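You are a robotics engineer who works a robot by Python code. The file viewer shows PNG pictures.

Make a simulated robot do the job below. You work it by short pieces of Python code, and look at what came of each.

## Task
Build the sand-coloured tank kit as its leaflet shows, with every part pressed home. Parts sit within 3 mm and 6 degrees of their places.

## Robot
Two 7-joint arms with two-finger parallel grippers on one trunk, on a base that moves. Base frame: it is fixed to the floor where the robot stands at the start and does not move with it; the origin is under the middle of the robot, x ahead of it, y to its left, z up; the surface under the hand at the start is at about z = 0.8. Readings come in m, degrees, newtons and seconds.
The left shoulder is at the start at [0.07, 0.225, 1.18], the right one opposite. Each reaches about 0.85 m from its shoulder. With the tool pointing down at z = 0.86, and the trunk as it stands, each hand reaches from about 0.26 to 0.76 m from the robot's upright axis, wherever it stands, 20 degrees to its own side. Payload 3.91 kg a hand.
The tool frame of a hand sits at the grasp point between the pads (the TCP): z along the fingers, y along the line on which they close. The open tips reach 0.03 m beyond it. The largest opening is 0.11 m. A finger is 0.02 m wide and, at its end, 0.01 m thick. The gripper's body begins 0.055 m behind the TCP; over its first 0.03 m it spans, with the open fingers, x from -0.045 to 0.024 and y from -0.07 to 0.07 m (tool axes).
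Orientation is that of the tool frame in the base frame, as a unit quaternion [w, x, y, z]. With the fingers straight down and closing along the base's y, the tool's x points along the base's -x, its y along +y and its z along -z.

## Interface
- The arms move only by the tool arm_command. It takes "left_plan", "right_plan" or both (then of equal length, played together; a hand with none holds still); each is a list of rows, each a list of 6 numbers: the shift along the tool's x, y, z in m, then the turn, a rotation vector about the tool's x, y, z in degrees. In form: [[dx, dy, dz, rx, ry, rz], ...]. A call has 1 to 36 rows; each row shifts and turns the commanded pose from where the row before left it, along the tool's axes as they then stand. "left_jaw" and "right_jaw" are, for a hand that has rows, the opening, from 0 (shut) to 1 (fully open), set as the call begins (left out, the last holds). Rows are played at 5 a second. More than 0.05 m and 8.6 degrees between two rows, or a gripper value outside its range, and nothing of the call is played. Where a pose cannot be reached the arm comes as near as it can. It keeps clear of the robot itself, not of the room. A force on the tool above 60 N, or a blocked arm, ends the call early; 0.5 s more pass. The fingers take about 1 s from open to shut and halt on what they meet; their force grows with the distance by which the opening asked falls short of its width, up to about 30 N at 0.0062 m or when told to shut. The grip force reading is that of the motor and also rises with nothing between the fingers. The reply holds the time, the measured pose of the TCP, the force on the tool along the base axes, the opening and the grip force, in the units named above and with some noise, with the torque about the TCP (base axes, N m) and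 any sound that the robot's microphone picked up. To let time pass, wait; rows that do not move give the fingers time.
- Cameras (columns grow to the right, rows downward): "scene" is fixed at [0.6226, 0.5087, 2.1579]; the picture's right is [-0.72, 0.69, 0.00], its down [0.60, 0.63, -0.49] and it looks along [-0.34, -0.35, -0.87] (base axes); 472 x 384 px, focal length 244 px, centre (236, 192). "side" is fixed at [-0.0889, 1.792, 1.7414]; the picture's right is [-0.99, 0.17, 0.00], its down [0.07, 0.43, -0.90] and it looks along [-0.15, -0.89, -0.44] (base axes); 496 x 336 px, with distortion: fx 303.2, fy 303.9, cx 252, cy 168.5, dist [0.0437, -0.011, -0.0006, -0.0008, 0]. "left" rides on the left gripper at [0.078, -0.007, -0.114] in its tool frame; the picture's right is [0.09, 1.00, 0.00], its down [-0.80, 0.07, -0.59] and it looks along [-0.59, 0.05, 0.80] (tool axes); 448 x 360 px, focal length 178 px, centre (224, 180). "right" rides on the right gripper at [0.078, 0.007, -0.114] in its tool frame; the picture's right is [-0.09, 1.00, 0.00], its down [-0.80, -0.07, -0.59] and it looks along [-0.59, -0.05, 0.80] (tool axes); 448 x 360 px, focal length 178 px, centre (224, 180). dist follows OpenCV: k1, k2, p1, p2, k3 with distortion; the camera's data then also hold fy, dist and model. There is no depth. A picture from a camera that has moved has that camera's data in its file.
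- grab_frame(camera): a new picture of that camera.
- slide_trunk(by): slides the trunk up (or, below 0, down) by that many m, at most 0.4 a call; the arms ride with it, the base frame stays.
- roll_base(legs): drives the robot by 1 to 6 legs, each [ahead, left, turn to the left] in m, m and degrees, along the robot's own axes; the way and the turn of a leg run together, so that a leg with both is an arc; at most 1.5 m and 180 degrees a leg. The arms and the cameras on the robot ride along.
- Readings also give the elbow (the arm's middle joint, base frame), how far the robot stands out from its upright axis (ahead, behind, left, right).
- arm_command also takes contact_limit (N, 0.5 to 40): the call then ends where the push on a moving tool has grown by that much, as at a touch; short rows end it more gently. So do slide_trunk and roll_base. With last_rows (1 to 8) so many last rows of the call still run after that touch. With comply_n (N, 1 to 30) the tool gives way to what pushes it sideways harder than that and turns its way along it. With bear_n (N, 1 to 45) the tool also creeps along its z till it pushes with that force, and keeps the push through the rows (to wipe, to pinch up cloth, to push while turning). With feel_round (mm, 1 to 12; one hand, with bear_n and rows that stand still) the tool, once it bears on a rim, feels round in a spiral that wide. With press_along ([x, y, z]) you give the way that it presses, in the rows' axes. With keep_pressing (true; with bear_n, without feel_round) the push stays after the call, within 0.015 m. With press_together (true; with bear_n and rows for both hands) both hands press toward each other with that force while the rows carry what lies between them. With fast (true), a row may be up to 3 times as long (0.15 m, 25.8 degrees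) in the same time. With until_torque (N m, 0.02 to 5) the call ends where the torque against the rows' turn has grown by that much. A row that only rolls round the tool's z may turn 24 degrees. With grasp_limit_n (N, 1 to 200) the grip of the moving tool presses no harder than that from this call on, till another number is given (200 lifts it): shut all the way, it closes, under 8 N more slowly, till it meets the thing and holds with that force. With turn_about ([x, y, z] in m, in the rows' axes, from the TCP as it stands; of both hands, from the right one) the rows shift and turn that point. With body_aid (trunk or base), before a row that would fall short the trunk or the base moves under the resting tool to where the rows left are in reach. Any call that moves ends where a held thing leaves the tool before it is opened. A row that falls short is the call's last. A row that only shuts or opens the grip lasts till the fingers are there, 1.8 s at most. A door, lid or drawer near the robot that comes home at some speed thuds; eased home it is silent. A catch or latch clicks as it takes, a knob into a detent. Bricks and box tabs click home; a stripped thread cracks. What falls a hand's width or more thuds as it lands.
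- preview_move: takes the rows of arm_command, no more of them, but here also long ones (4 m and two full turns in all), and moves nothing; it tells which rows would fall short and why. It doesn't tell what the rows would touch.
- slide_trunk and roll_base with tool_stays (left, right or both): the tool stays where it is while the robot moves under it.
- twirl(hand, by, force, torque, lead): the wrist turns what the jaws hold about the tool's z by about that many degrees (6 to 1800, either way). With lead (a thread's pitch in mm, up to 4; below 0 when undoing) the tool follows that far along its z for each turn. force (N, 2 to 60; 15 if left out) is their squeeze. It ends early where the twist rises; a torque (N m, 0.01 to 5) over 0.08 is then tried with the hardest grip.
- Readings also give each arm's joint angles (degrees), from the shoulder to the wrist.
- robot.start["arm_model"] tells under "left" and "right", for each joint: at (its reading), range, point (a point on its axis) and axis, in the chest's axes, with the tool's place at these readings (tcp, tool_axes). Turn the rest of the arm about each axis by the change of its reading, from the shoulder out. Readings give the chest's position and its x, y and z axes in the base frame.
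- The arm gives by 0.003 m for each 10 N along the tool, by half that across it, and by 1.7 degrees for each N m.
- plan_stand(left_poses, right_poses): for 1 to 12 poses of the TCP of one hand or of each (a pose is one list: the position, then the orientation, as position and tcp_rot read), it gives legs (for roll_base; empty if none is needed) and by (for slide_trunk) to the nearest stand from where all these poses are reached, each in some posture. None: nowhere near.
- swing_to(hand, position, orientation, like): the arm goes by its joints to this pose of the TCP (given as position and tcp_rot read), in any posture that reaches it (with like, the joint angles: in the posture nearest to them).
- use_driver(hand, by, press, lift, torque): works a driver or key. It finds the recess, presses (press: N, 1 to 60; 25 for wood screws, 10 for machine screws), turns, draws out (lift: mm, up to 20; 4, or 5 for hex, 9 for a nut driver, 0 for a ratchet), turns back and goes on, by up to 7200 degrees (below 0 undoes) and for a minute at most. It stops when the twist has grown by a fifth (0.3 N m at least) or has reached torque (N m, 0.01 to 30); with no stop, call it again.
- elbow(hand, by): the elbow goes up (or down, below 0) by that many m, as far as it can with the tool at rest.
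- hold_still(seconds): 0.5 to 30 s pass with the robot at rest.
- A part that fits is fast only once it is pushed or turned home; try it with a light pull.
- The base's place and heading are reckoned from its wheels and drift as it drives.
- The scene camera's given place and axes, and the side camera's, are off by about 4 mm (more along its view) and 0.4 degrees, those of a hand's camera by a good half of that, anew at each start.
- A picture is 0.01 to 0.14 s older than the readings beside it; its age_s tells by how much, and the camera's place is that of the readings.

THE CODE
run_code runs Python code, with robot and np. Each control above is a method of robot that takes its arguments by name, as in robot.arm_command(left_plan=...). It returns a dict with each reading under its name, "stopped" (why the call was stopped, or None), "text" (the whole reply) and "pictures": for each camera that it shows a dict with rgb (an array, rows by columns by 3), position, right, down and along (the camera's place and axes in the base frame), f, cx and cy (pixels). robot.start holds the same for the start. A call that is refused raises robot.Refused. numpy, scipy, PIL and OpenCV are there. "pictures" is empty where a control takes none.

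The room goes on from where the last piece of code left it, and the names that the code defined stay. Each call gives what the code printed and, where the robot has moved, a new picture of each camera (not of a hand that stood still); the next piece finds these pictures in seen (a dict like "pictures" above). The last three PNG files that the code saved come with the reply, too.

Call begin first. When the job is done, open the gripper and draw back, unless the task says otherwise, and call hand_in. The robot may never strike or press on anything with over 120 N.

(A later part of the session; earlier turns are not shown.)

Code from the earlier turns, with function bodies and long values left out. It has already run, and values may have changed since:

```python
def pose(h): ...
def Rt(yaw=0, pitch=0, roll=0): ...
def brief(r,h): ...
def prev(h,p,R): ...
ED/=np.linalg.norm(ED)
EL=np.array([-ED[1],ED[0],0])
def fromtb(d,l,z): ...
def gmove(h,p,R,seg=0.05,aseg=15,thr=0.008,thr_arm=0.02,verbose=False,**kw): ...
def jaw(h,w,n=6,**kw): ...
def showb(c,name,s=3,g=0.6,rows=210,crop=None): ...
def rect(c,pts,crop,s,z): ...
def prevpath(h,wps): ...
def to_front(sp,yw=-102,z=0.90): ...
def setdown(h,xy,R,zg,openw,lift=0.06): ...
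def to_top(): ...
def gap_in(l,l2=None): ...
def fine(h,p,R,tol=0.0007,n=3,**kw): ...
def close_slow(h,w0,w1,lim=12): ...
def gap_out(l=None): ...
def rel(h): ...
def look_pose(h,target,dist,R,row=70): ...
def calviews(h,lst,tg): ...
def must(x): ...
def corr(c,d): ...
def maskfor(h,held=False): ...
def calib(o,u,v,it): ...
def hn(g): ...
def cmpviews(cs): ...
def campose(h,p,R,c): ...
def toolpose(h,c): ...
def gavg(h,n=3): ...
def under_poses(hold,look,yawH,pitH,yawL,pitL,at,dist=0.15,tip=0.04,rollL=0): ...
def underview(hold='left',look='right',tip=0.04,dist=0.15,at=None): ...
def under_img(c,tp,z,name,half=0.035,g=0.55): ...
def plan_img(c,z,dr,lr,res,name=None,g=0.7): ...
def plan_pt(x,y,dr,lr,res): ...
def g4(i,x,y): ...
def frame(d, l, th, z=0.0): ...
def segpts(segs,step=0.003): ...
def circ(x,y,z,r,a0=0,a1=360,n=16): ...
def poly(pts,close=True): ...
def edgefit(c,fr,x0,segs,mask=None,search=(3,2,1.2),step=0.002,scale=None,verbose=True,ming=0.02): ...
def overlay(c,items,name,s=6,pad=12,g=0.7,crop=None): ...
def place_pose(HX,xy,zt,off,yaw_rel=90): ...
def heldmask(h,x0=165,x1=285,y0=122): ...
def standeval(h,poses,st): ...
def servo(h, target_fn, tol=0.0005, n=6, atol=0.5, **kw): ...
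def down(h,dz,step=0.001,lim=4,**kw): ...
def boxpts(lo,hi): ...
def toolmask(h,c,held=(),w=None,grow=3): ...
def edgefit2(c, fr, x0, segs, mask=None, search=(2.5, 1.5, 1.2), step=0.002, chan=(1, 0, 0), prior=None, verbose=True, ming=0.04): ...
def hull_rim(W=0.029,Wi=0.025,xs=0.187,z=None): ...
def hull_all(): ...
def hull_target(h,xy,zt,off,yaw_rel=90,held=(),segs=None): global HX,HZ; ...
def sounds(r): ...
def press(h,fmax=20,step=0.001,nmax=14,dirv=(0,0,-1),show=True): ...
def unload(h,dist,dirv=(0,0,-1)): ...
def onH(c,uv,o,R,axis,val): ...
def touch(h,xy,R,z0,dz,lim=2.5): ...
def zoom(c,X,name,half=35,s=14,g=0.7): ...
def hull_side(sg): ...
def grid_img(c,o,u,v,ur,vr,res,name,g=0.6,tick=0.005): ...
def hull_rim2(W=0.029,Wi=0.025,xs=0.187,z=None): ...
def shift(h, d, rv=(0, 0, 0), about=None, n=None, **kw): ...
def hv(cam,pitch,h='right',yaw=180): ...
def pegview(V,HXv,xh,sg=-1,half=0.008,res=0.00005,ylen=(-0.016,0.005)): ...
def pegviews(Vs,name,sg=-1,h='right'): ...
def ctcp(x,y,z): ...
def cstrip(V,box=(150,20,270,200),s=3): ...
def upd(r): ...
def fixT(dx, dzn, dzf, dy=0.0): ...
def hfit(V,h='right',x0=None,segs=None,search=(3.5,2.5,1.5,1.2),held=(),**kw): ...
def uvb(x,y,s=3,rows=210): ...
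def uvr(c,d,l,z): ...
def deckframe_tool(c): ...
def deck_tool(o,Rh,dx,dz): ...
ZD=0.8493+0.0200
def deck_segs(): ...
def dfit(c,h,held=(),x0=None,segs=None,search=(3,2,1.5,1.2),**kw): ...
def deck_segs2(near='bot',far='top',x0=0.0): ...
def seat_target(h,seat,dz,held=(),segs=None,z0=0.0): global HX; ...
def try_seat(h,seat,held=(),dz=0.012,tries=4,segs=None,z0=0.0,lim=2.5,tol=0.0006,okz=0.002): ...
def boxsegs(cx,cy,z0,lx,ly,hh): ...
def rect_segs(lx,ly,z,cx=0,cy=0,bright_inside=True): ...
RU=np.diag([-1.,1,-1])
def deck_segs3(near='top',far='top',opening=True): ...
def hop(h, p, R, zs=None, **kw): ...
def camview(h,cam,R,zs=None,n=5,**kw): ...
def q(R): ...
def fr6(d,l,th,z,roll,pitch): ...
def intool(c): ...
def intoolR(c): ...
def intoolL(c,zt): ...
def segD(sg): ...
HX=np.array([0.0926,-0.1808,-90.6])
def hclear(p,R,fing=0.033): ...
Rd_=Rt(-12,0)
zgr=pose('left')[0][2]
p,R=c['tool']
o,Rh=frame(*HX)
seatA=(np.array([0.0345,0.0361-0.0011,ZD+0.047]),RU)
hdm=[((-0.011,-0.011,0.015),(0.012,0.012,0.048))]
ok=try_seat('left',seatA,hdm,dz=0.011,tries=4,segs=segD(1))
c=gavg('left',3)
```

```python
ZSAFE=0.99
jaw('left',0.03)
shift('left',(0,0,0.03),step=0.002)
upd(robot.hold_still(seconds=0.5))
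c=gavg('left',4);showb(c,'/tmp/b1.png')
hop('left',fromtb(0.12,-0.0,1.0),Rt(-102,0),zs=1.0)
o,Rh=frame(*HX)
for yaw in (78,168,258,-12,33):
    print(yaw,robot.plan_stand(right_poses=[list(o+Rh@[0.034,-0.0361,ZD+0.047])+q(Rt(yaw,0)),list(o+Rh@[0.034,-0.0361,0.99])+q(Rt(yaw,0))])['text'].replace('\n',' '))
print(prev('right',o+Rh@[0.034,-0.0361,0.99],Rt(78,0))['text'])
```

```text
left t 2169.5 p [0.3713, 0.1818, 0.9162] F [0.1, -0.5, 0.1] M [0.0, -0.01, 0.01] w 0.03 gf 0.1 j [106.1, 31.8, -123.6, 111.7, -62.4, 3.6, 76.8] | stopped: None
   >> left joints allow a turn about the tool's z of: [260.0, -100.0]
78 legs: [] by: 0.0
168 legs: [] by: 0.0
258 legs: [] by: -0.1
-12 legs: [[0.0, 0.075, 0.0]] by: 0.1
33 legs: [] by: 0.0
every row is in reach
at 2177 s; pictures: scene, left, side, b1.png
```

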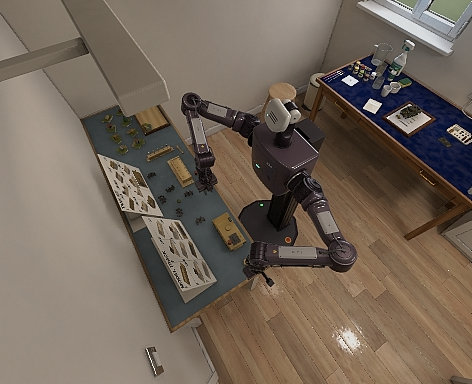

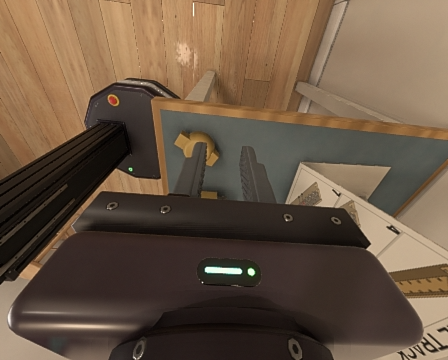

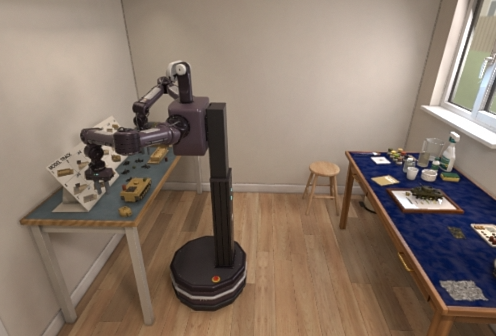

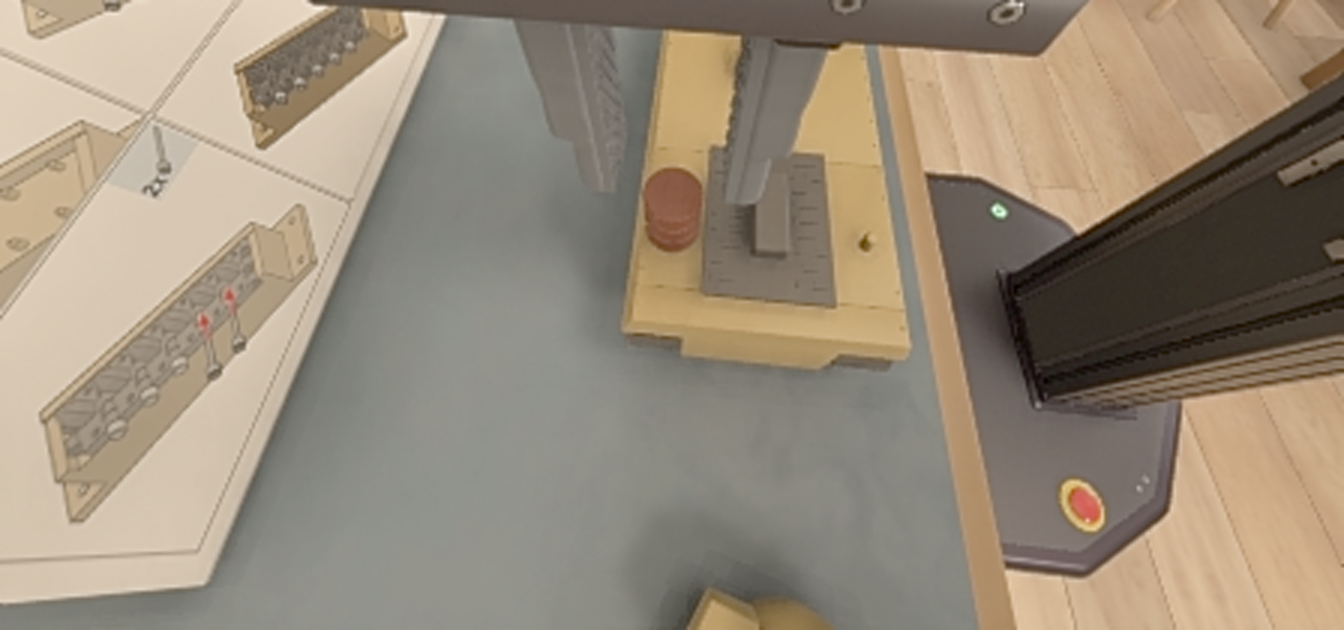

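```python
jaw('right',0.034)
must(gmove('right',fromtb(0.054,-0.755,0.98),Rt(78,0)))
hop('right',fromtb(0.054,-0.755,0.885),Rt(78,0),zs=0.97)
upd(robot.hold_still(seconds=0.5))
c=gavg('right',4);showb(c,'/tmp/b1.png')
grid_img(c,fromtb(0.054,-0.755,0.829),ED,EL,(-0.03,0.03),(-0.035,0.025),0.0001,'/tmp/g1.png')
```

```text
right t 2179.4 p [0.2738, -0.0883, 0.9969] F [-0.4, -0.3, 0.4] M [0.0, -0.02, -0.01] w 0.0338 gf 0.1 j [116.7, 41.4, -117.9, 125.0, -71.1, 10.7, 80.3] | stopped: None
   >> right joints allow a turn about the tool's z of: [90.0, -260.0]
NOT MOVED right hand would fall short: row 7 (row 7: joint 3, 5 at its end (1 is at the shoulder); short by 0.034 m and 0.0 degrees; another posture of the arm reaches the last pose; with body_aid the robot looks for a place from which the rows are in reach)
Traceback (most recent call last):
  File "code278", line 2, in <module>
    must(gmove('right',fromtb(0.054,-0.755,0.98),Rt(78,0)))
    ~~~~^^^^^^^^^^^^^^^^^^^^^^^^^^^^^^^^^^^^^^^^^^^^^^^^^^^
  File "code73", line 3, in must
    if x is None or x is False: raise RuntimeError('move not done')
                                ^^^^^^^^^^^^^^^^^^^^^^^^^^^^^^^^^^^
RuntimeError: move not done
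at 2179 s; pictures: scene, right, side
```

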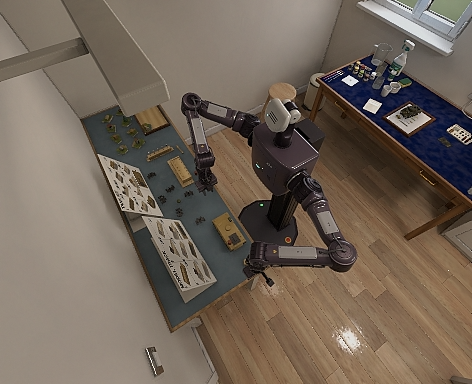

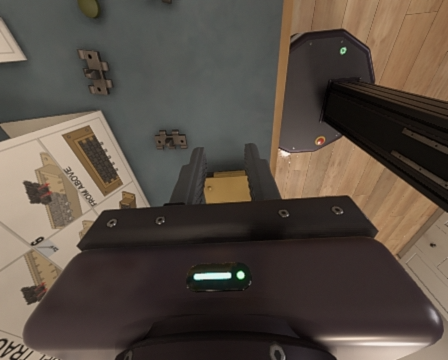

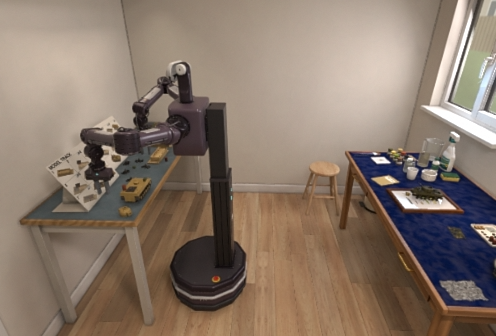

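```python
r=upd(robot.elbow(hand='right',by=-0.06));brief(r,'right')
for z in (0.97,0.93,0.89):
    print(z,prev('right',fromtb(0.054,-0.755,z),Rt(78,0))['text'])
```

```text
right t 2180.4 p [0.2736, -0.0888, 0.9969] F [0.2, 0.8, 0.1] M [0.01, 0.0, -0.01] w 0.0338 gf 0.0 j [102.7, 45.0, -101.9, 123.6, -82.8, 5.8, 77.9] | stopped: None
0.97 right hand would fall short: row 7 (row 7: joint 3, 5 at its end (1 is at the shoulder); short by 0.023 m and 0.0 degrees; another posture of the arm reaches the last pose; with body_aid the robot looks for a place from which the rows are in reach)
0.93 every row is in reach
0.89 every row is in reach
at 2180 s; pictures: scene, side
```

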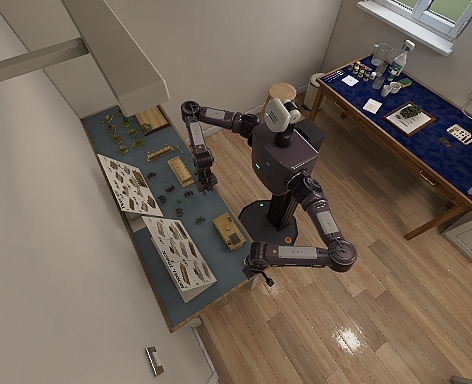

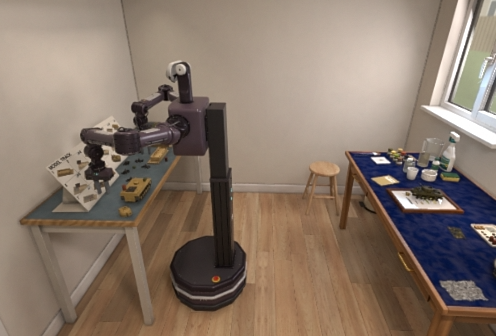

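```python
must(gmove('right',fromtb(0.06,-0.56,0.93),Rt(78,0)))
must(gmove('right',fromtb(0.054,-0.755,0.92),Rt(78,0)))
hop('right',fromtb(0.054,-0.755,0.885),Rt(78,0),zs=0.92)
upd(robot.hold_still(seconds=0.5))
c=gavg('right',4);showb(c,'/tmp/b1.png')
grid_img(c,fromtb(0.054,-0.755,0.829),ED,EL,(-0.03,0.03),(-0.035,0.025),0.0001,'/tmp/g1.png')
```

```text
[ 0.0596 -0.5592  0.9272] [106.6, 56.1, -121.0, 128.7, -70.6, -3.4, 68.8] {'h0': 0.226, 'h1': 0.245, 'h2': 0.278, 'wrist': 0.291} elbow [-0.0492 -0.8103  1.2885] F [0.3, 0.0, 0.5]
[ 0.0546 -0.7547  0.9183] [107.6, 88.8, -120.9, 115.8, -77.7, -5.7, 25.9] {'h0': 0.289, 'h1': 0.303, 'h2': 0.336, 'wrist': 0.347} elbow [-0.203  -0.869   1.2459] F [0.4, 0.8, 0.0]
at 2190 s; pictures: scene, right, side, b1.png, g1.png
```

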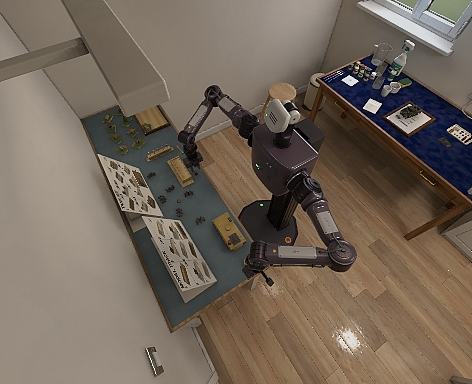

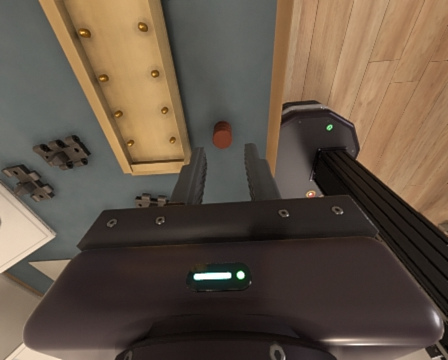

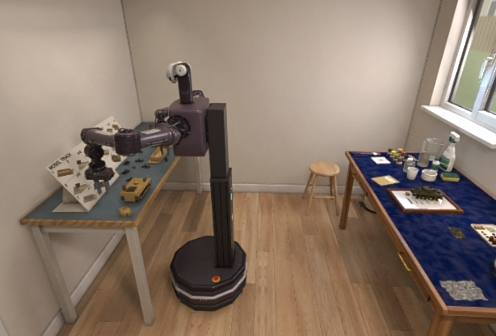

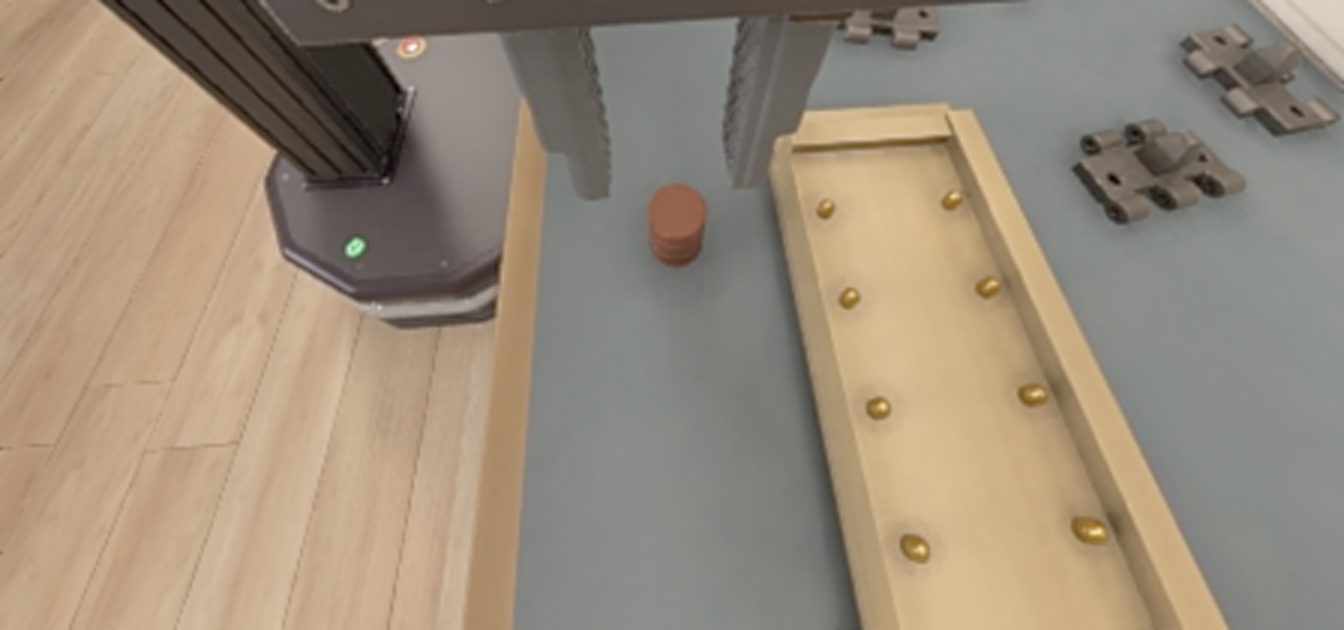

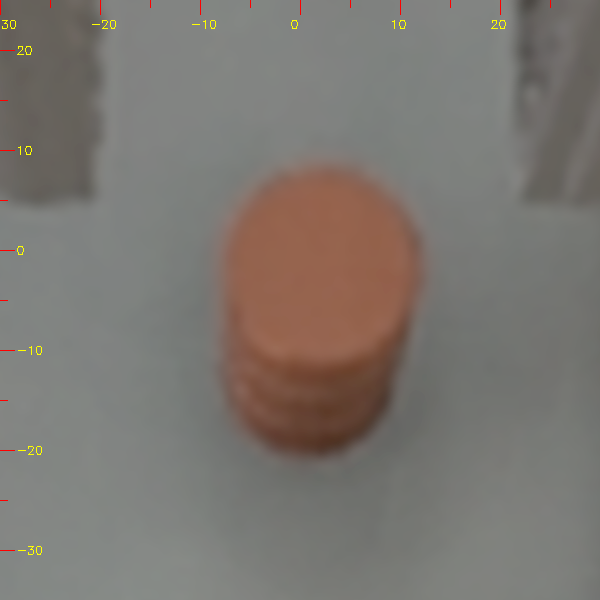

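```python
Rb=Rt(78,0)
jaw('right',0.031)
fine('right',fromtb(0.0558,-0.7563,0.868),Rb,step=0.005,contact_limit=3)
down('right',0.020,step=0.002,lim=2.5)
jaw('right',0.0,n=8,grasp_limit_n=10)
zg=pose('right')[0][2];print(zg)
shift('right',(0,0,0.06),step=0.005)
print(prev('left',fromtb(0.075,-0.45,0.99),Rt(-102,0))['text'])
must(gmove('right',fromtb(0.06,-0.60,0.91),Rb))
must(gmove('right',fromtb(0.075,-0.455,0.91),Rb))
hop('right',fromtb(0.075,-0.455,zg+0.012),Rb,zs=0.91)
down('right',0.008,step=0.001,lim=2)
press('right',fmax=1.5,step=0.0007,nmax=10)
DBp=pose('right')[0].copy()
jaw('right',0.032)
shift('right',(0,0,0.04),step=0.003)
must(gmove('right',fromtb(0.10,-0.62,0.93),Rb))
```

```text
right t 2191.3 p [0.1835, -0.3325, 0.886] F [0.0, -0.2, 0.0] M [-0.02, -0.04, -0.01] w 0.0307 gf 0.1 j [102.9, 87.2, -123.1, 113.5, -71.1, -7.5, 24.2] | stopped: None
   >> right joints allow a turn about the tool's z of: [140.0, -190.0]
  at [ 0.0552 -0.7563  0.8674] err [-0.5  0.1 -0.6] [-0.  -0.3 -0.2]
down -> [ 0.0553 -0.7556  0.8484] F [-0.7, 0.0, -0.7] M [0.03, 0.0, -0.01] w 0.0307 free []
right t 2198.6 p [0.187, -0.3334, 0.8483] F [-0.8, 0.0, 1.4] M [0.0, 0.04, -0.02] w 0.018 gf 8.0 j [98.1, 84.1, -125.3, 110.0, -63.7, -8.2, 23.5] | stopped: None
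   >> right joints allow a turn about the tool's z of: [150.0, -190.0]
0.8483
every row is in reach
[ 0.0582 -0.5977  0.9132] [97.0, 65.5, -112.9, 126.6, -74.8, -7.7, 59.0] {'h0': 0.238, 'h1': 0.246, 'h2': 0.276, 'wrist': 0.294} elbow [-0.0853 -0.8346  1.2559] F [-0.2, 0.2, 0.6]
[ 0.0734 -0.4551  0.9099] [93.6, 34.7, -109.4, 118.8, -73.2, -5.3, 82.1] {'h0': 0.203, 'h1': 0.213, 'h2': 0.247, 'wrist': 0.258} elbow [ 0.0304 -0.7242  1.2593] F [0.2, 0.3, -0.1]
down -> [ 0.0759 -0.4555  0.8529] F [-0.4, 0.2, 0.9] M [0.0, -0.03, 0.01] w 0.018 free []
   [ 0.076  -0.4555  0.8529] F [0.3, 0.3, -0.7] M [0.03, 0.0, 0.02] w 0.018 []
   [ 0.0746 -0.4557  0.8512] F [0.2, 0.4, 0.4] M [0.01, 0.02, 0.01] w 0.018 []
   [ 0.0751 -0.456   0.8509] F [0.3, 0.3, 0.0] M [0.02, -0.01, -0.02] w 0.018 []
   [ 0.0758 -0.4559  0.8492] F [0.0, -0.2, 0.4] M [0.01, 0.0, -0.03] w 0.018 []
   [ 0.0739 -0.4551  0.8497] F [1.3, 0.7, 0.0] M [-0.01, 0.02, 0.0] w 0.018 []
   [ 0.0742 -0.455   0.8492] F [-0.8, -0.4, 0.2] M [0.0, 0.0, 0.01] w 0.018 []
   [ 0.0757 -0.4558  0.8489] F [0.3, -0.2, -0.2] M [0.03, 0.02, 0.01] w 0.018 []
   [ 0.0754 -0.4541  0.848 ] F [0.5, 0.7, 1.9] M [-0.01, -0.04, 0.01] w 0.018 []
right t 2223.4 p [0.2696, -0.0423, 0.8475] F [-1.4, 0.1, 0.8] M [0.04, -0.01, 0.0] w 0.0318 gf 0.0 j [87.7, 32.0, -115.0, 112.8, -66.3, -11.8, 78.1] | stopped: None
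   >> right joints allow a turn about the tool's z of: [100.0, -260.0]
[ 0.1007 -0.6172  0.93  ] [104.9, 63.5, -116.9, 119.4, -74.8, -1.0, 53.4] {'h0': 0.211, 'h1': 0.226, 'h2': 0.252, 'wrist': 0.273} elbow [-0.0821 -0.8312  1.2687] F [1.0, 0.1, -0.3]
at 2230 s; pictures: scene, right, side
```

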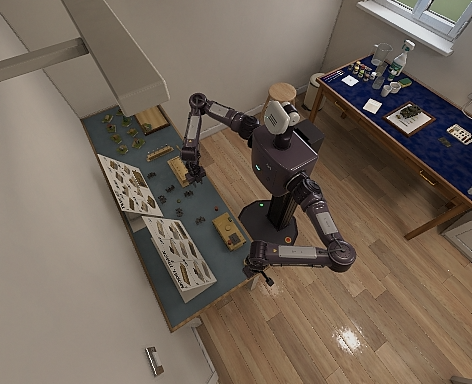

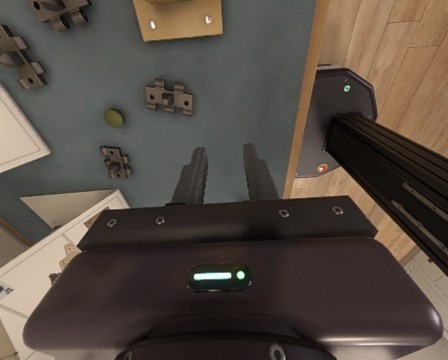

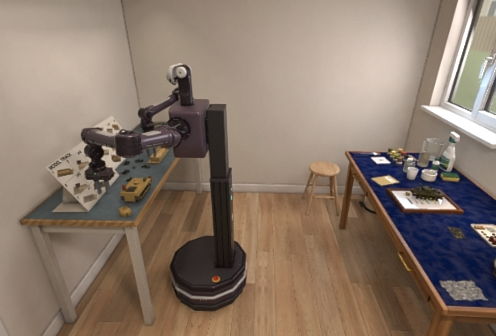

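```python
must(gmove('right',fromtb(0.12,-0.70,0.93),Rb))
jaw('left',0.032)
Rl=Rt(-102,0)
must(gmove('left',fromtb(0.0755,-0.455,0.99),Rl))
hop('left',fromtb(0.0755,-0.455,0.885),Rl,zs=0.985)
upd(robot.hold_still(seconds=0.5))
c=gavg('left',4);showb(c,'/tmp/b1.png')
grid_img(c,fromtb(0.0755,-0.455,0.829),ED,EL,(-0.03,0.03),(-0.025,0.035),0.0001,'/tmp/g1.png')
```

```text
[ 0.1196 -0.7006  0.9293] [104.5, 71.8, -117.4, 109.7, -75.5, -0.4, 36.7] {'h0': 0.23, 'h1': 0.249, 'h2': 0.27, 'wrist': 0.293} elbow [-0.12   -0.8498  1.2665] F [0.2, 0.1, 0.1]
left t 2234.6 p [0.4072, 0.3933, 1.0024] F [0.0, -0.1, -0.3] M [-0.01, 0.0, 0.0] w 0.0316 gf 0.0 j [123.3, 71.2, -124.8, 114.5, -83.2, 8.0, 41.0] | stopped: None
   >> left joints allow a turn about the tool's z of: [210.0, -130.0]
[ 0.0742 -0.4572  0.9883] [108.5, -6.9, -105.3, 94.3, -71.2, 16.9, 102.0] {'h0': 0.232, 'h1': 0.252, 'h2': 0.288, 'wrist': 0.297} elbow [ 0.0624 -0.1766  1.3337] F [0.1, 0.5, 0.1]
at 2251 s; pictures: scene, right, left, side, b1.png, g1.png
```

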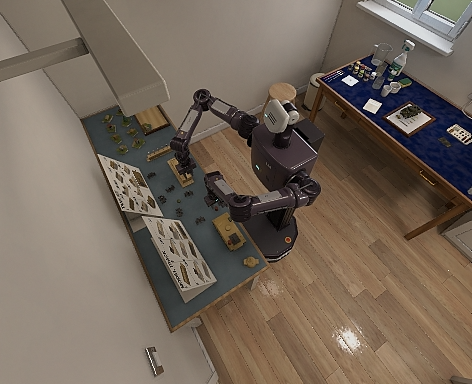

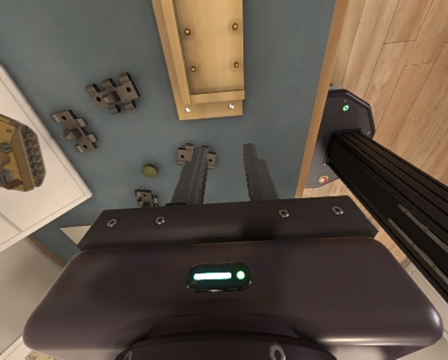

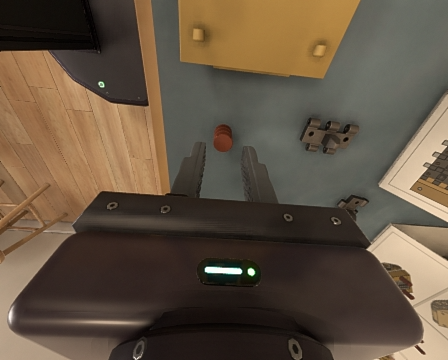

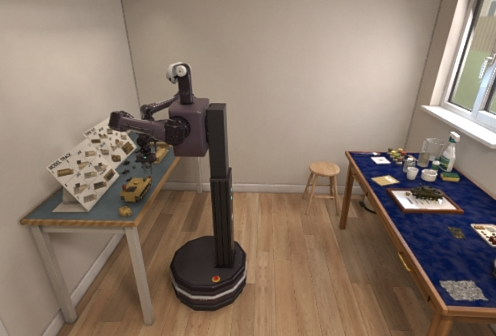

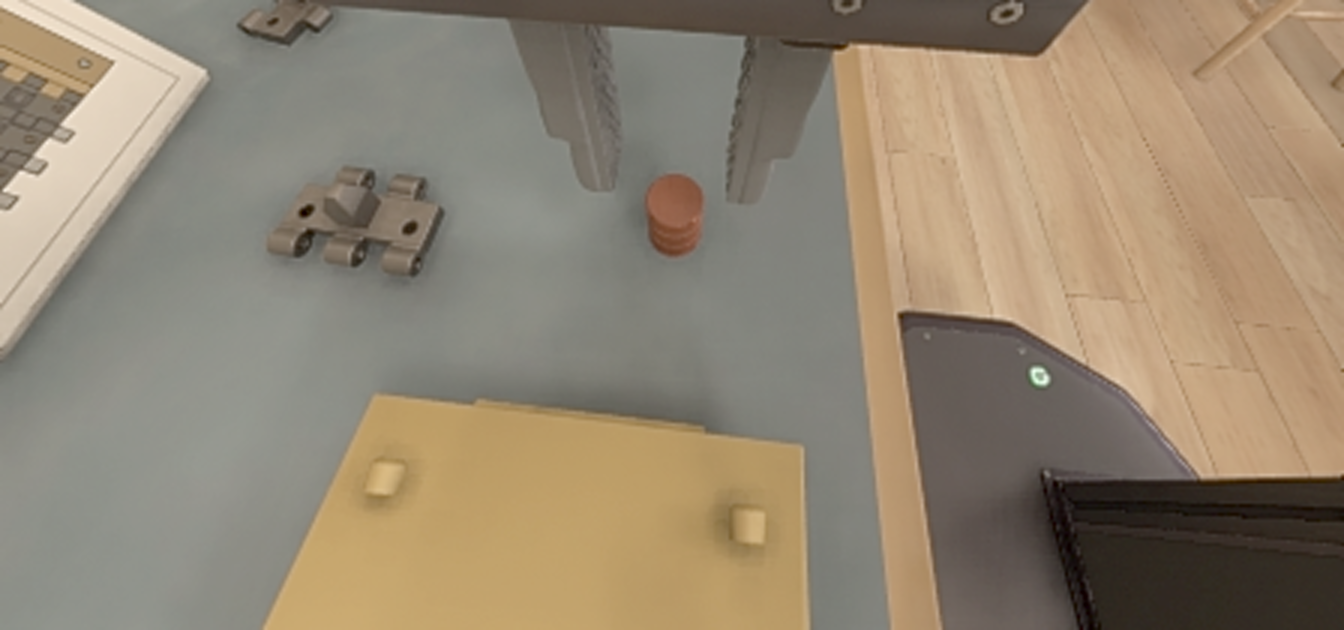

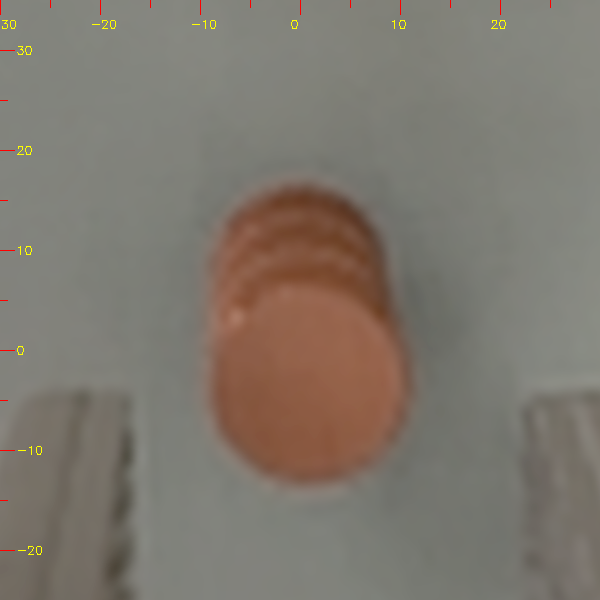

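```python
fine('left',fromtb(0.0758,-0.458,0.868),Rl,step=0.005,contact_limit=3)
down('left',0.020,step=0.002,lim=2.5)
jaw('left',0.0,n=8,grasp_limit_n=12)
zgr=pose('left')[0][2];print(zgr)
shift('left',(0,0,0.02),step=0.003)
upd(robot.hold_still(seconds=0.5))
c=gavg('left',6);p,R=c['tool']
grid_img(c,p+R[:,2]*(zgr-0.829),R[:,0],R[:,1],(-0.02,0.03),(-0.02,0.02),0.00005,'/tmp/g1.png',g=0.5)
grid_img(c,p+R[:,2]*(zgr-0.800),R[:,0],R[:,1],(-0.03,0.02),(-0.02,0.02),0.00005,'/tmp/g2.png',g=0.5)
```

```text
at [ 0.0746 -0.4576  0.8692] err [-1.1  0.6  1.2] [ 0.1 -0.1 -0. ]
down -> [ 0.0757 -0.4568  0.8477] F [-0.6, 0.2, 0.3] M [0.0, 0.02, -0.04] w 0.0316 free []
left t 2259.4 p [0.27, -0.045, 0.8486] F [0.7, -1.4, 1.1] M [-0.03, -0.02, -0.03] w 0.0178 gf 11.1 j [92.3, -12.7, -119.7, 83.9, -60.1, 4.8, 97.9] | stopped: None
   >> left joints allow a turn about the tool's z of: [70.0, -90.0]
0.8486
at 2262 s; pictures: scene, left, side, g1.png, g2.png
```

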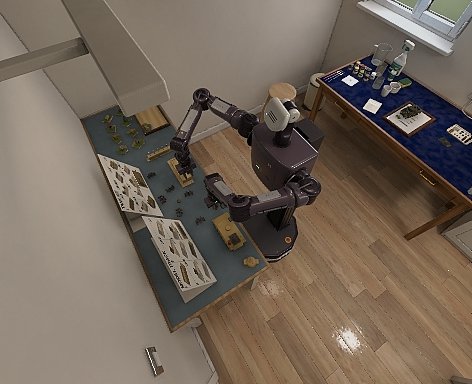

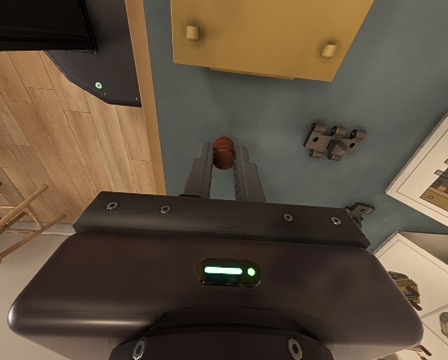

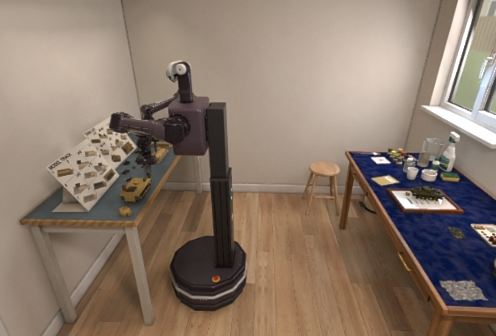

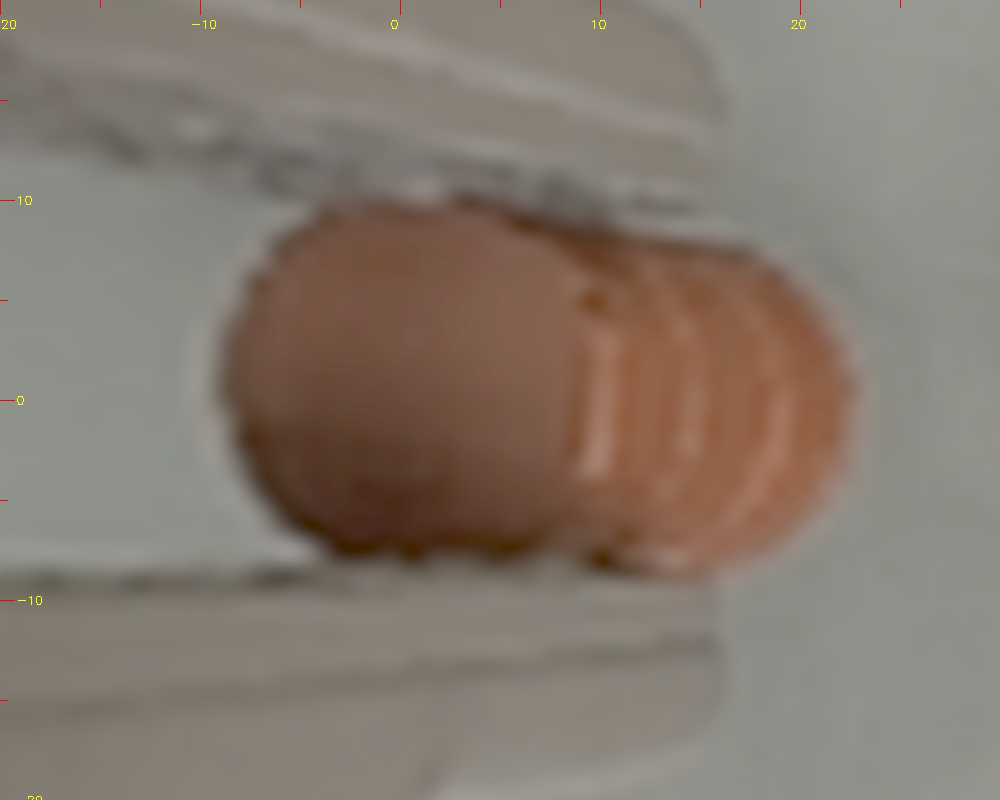

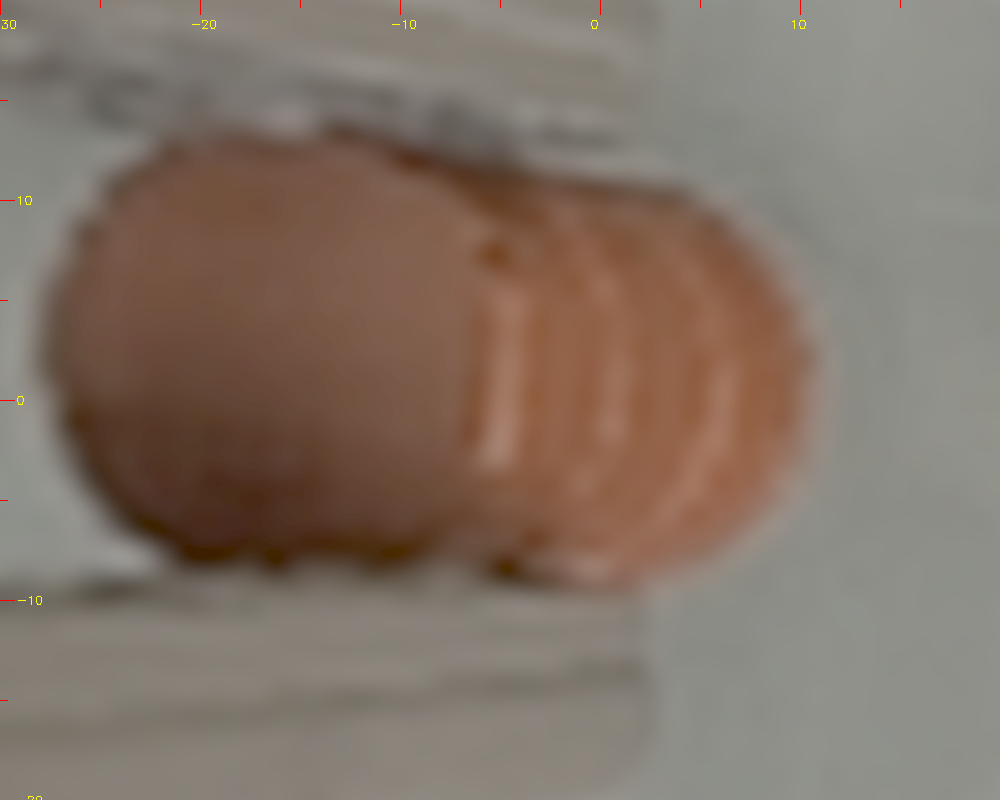

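```python
o,Rh=frame(*HX)
seatA2=(np.array([0.0347,-0.0361-0.0008,ZD+0.0486]),RU)
hop('left',o+Rh@seatA2[0]+[0,0,0.016],Rh@RU,zs=0.985)
def segD2():
    return deck_segs3(near='bot',far='top',opening=False)+rect_segs(0.0595,0.047,ZD+0.003,0.03995,0,False)
ok=try_seat('left',seatA2,hdm,dz=0.011,tries=4,segs=segD2())
print(ok)
if ok:
    tot=press('left',fmax=6,step=0.0007,nmax=7)
    c=gavg('left');x=dfit(c,'left',hdm,segs=segD2());oo,R_=frame(*x)
    print('off seat',(R_.T@(c['tool'][0]-oo)-seatA2[0])*1000, 'abs z',c['tool'][0][2]-seatA2[0][2])
    unload('left',tot)
c=gavg('left',3);showb(c,'/tmp/b1.png')
```

```text
fit [  0.0927  -0.1792 -90.7071  -0.0006] n 246 / 395 rms px 0.31
   servo err mm [ 2.7 -1.   8.5] deg [-0.03  0.03  0.05]
fit [  0.0934  -0.1809 -90.5866  -0.    ] n 233 / 395 rms px 0.35
   servo err mm [-0.2 -0.1  0.3] deg [-0.09  0.14 -0.02]
   **  heard: snap t 2273.2
down -> [ 0.0565 -0.2128  0.9185] F [0.4, -0.3, 1.1] M [-0.01, 0.0, 0.02] w 0.0178 STOP []
fit [  0.0938  -0.1797 -90.6379   0.0003] n 226 / 395 rms px 0.34
  -> off seat mm [-0.1 -0.3  1.2]
True
   [ 0.0565 -0.2128  0.9185] F [0.6, -0.9, 1.9] M [0.01, -0.02, 0.03] w 0.0178 []
   [ 0.0565 -0.2128  0.9184] F [0.1, 1.5, 5.1] M [0.03, 0.02, 0.01] w 0.0178 []
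   [ 0.0564 -0.2129  0.9183] F [0.0, 0.7, 7.4] M [0.03, 0.02, 0.03] w 0.0178 []
fit [  0.0937  -0.1798 -90.6411   0.0003] n 227 / 395 rms px 0.33
off seat [-0.1098 -0.2447  1.1836] abs z 0.00148767725963328
  unloaded [ 0.0569 -0.2126  0.9185] F [0.0, -0.1, 0.9] []
at 2277 s; pictures: scene, left, side, b1.png
```

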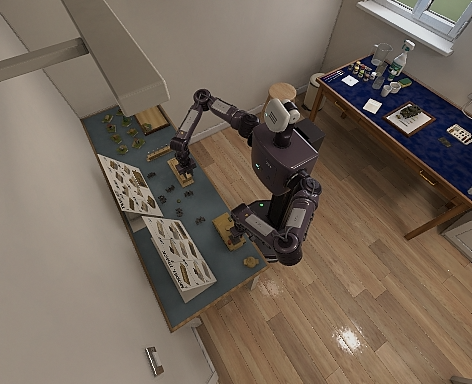

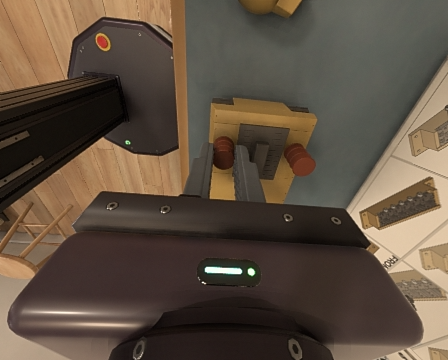

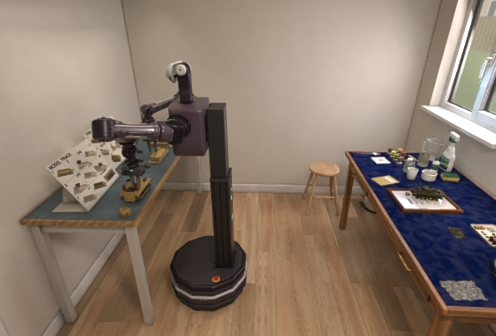

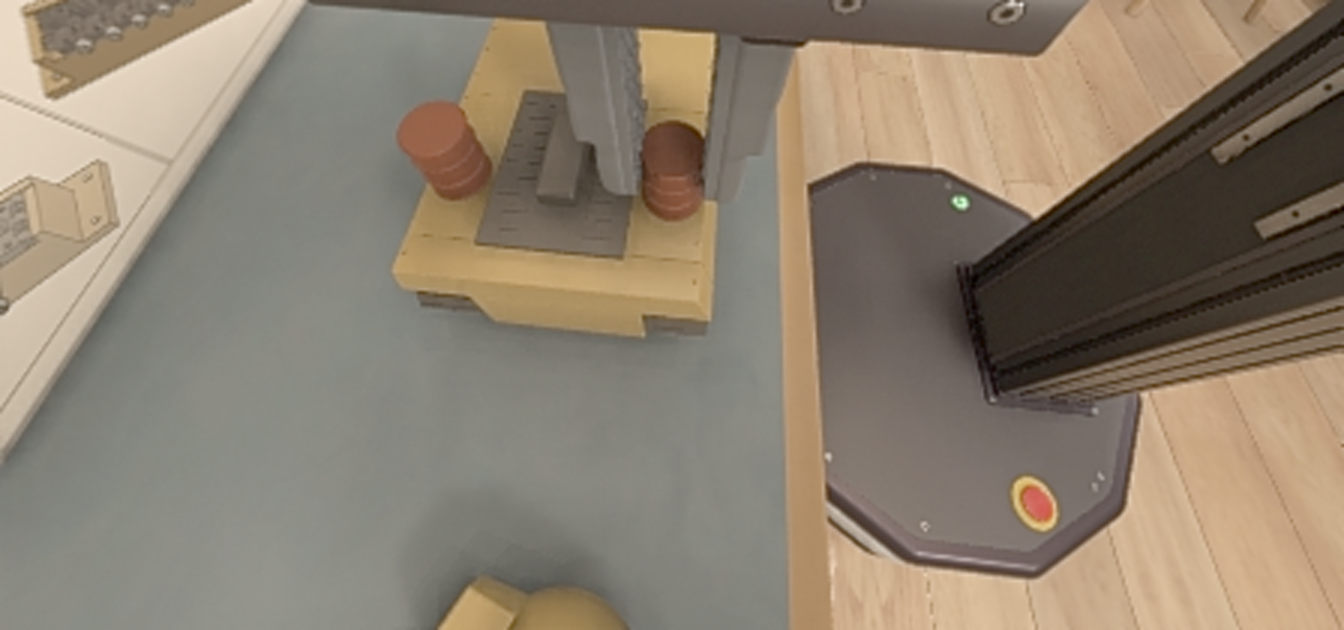

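```python
jaw('left',0.03)
shift('left',(0,0,0.035),step=0.002)
jaw('left',0.08)
T1=camview('left',fromtb(0.075,-0.07,0.99)+0.02*EL,Rt(-102,0),zs=0.99) if False else None
hop('left',fromtb(0.075,-0.11,0.92),Rt(-102,0),zs=0.99)
upd(robot.hold_still(seconds=0.5))
T1=gavg('left',5);showb(T1,'/tmp/b1.png')
grid_img(T1,fromtb(0.075,-0.07,0.83),ED,EL,(-0.07,0.07),(-0.06,0.06),0.00014,'/tmp/g1.png')
```

```text
left t 2278.8 p [0.3014, 0.1976, 0.9181] F [0.5, -0.8, -0.3] M [0.01, 0.03, -0.05] w 0.0297 gf 0.0 j [106.4, 36.4, -123.1, 126.5, -63.3, -3.0, 85.7] | stopped: None
   >> left joints allow a turn about the tool's z of: [260.0, -90.0]
left t 2285.0 p [0.3004, 0.1978, 0.9516] F [0.4, -0.4, 0.1] M [-0.02, 0.02, -0.02] w 0.0802 gf 0.1 j [110.4, 38.0, -119.7, 129.0, -66.9, 2.0, 87.3] | stopped: None
   >> left joints allow a turn about the tool's z of: [260.0, -80.0]
at 2292 s; pictures: scene, left, side, b1.png, g1.png
```

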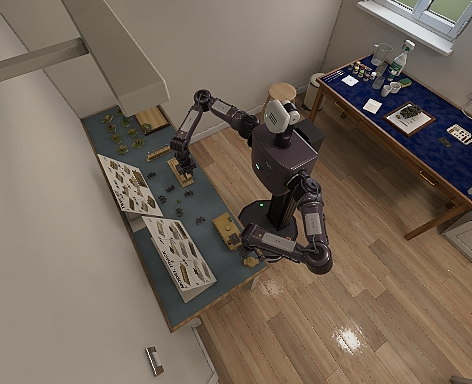

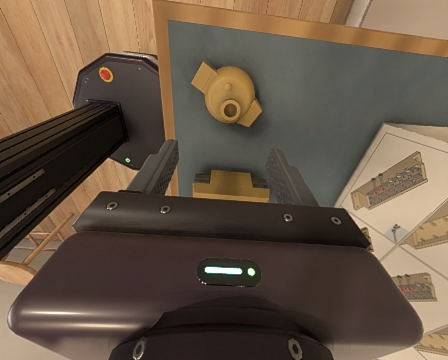

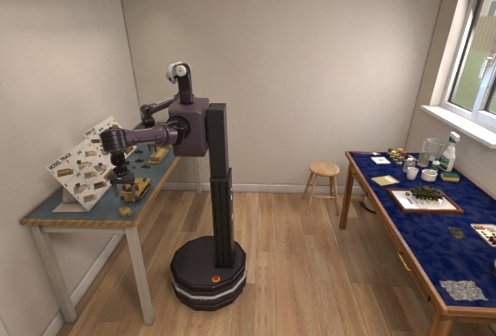

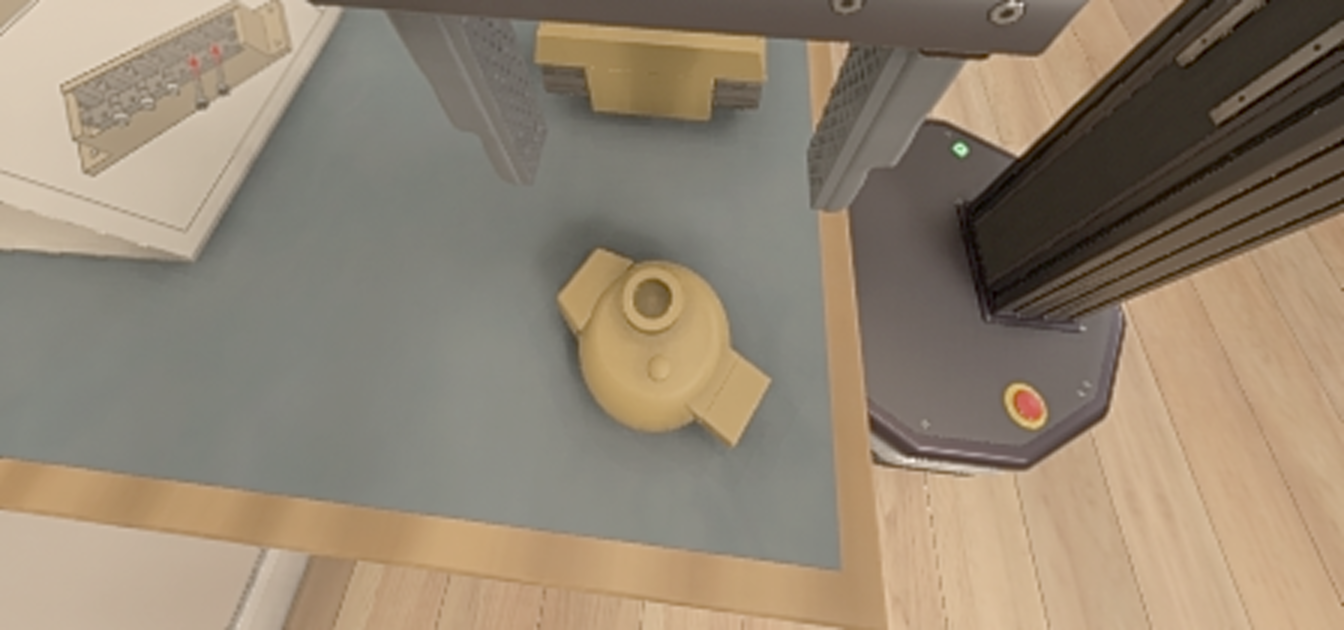

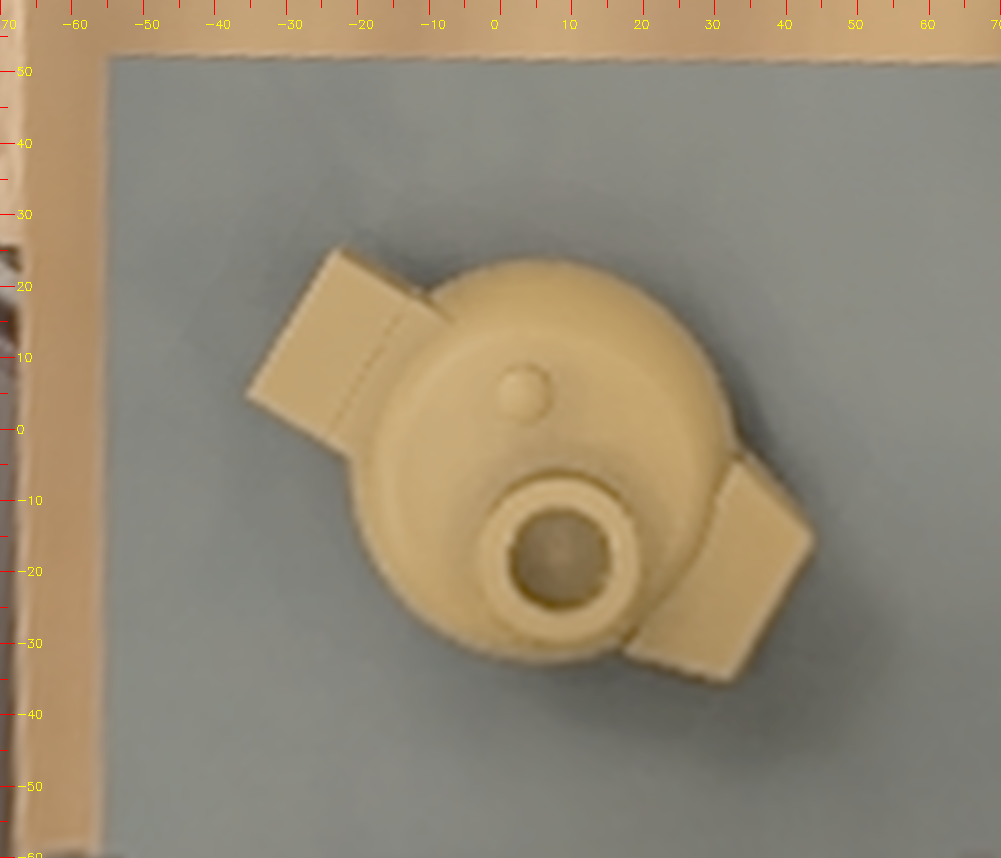

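```python
Tc=fromtb(0.0805,-0.074,0.0)
def dirv(a): return np.array([np.cos(np.radians(a)),np.sin(np.radians(a)),0])
T2=camview('left',Tc-dirv(-43.2)*0.125+[0,0,0.95],Rt(-43.2,35),zs=0.97)
showb(T2,'/tmp/b1.png')
T3=camview('left',Tc-dirv(-133.2)*0.13+[0,0,0.95],Rt(-133.2,35),zs=0.97)
showb(T3,'/tmp/b2.png')
```

```text
at 2307 s; pictures: scene, left, side, b1.png, b2.png
```

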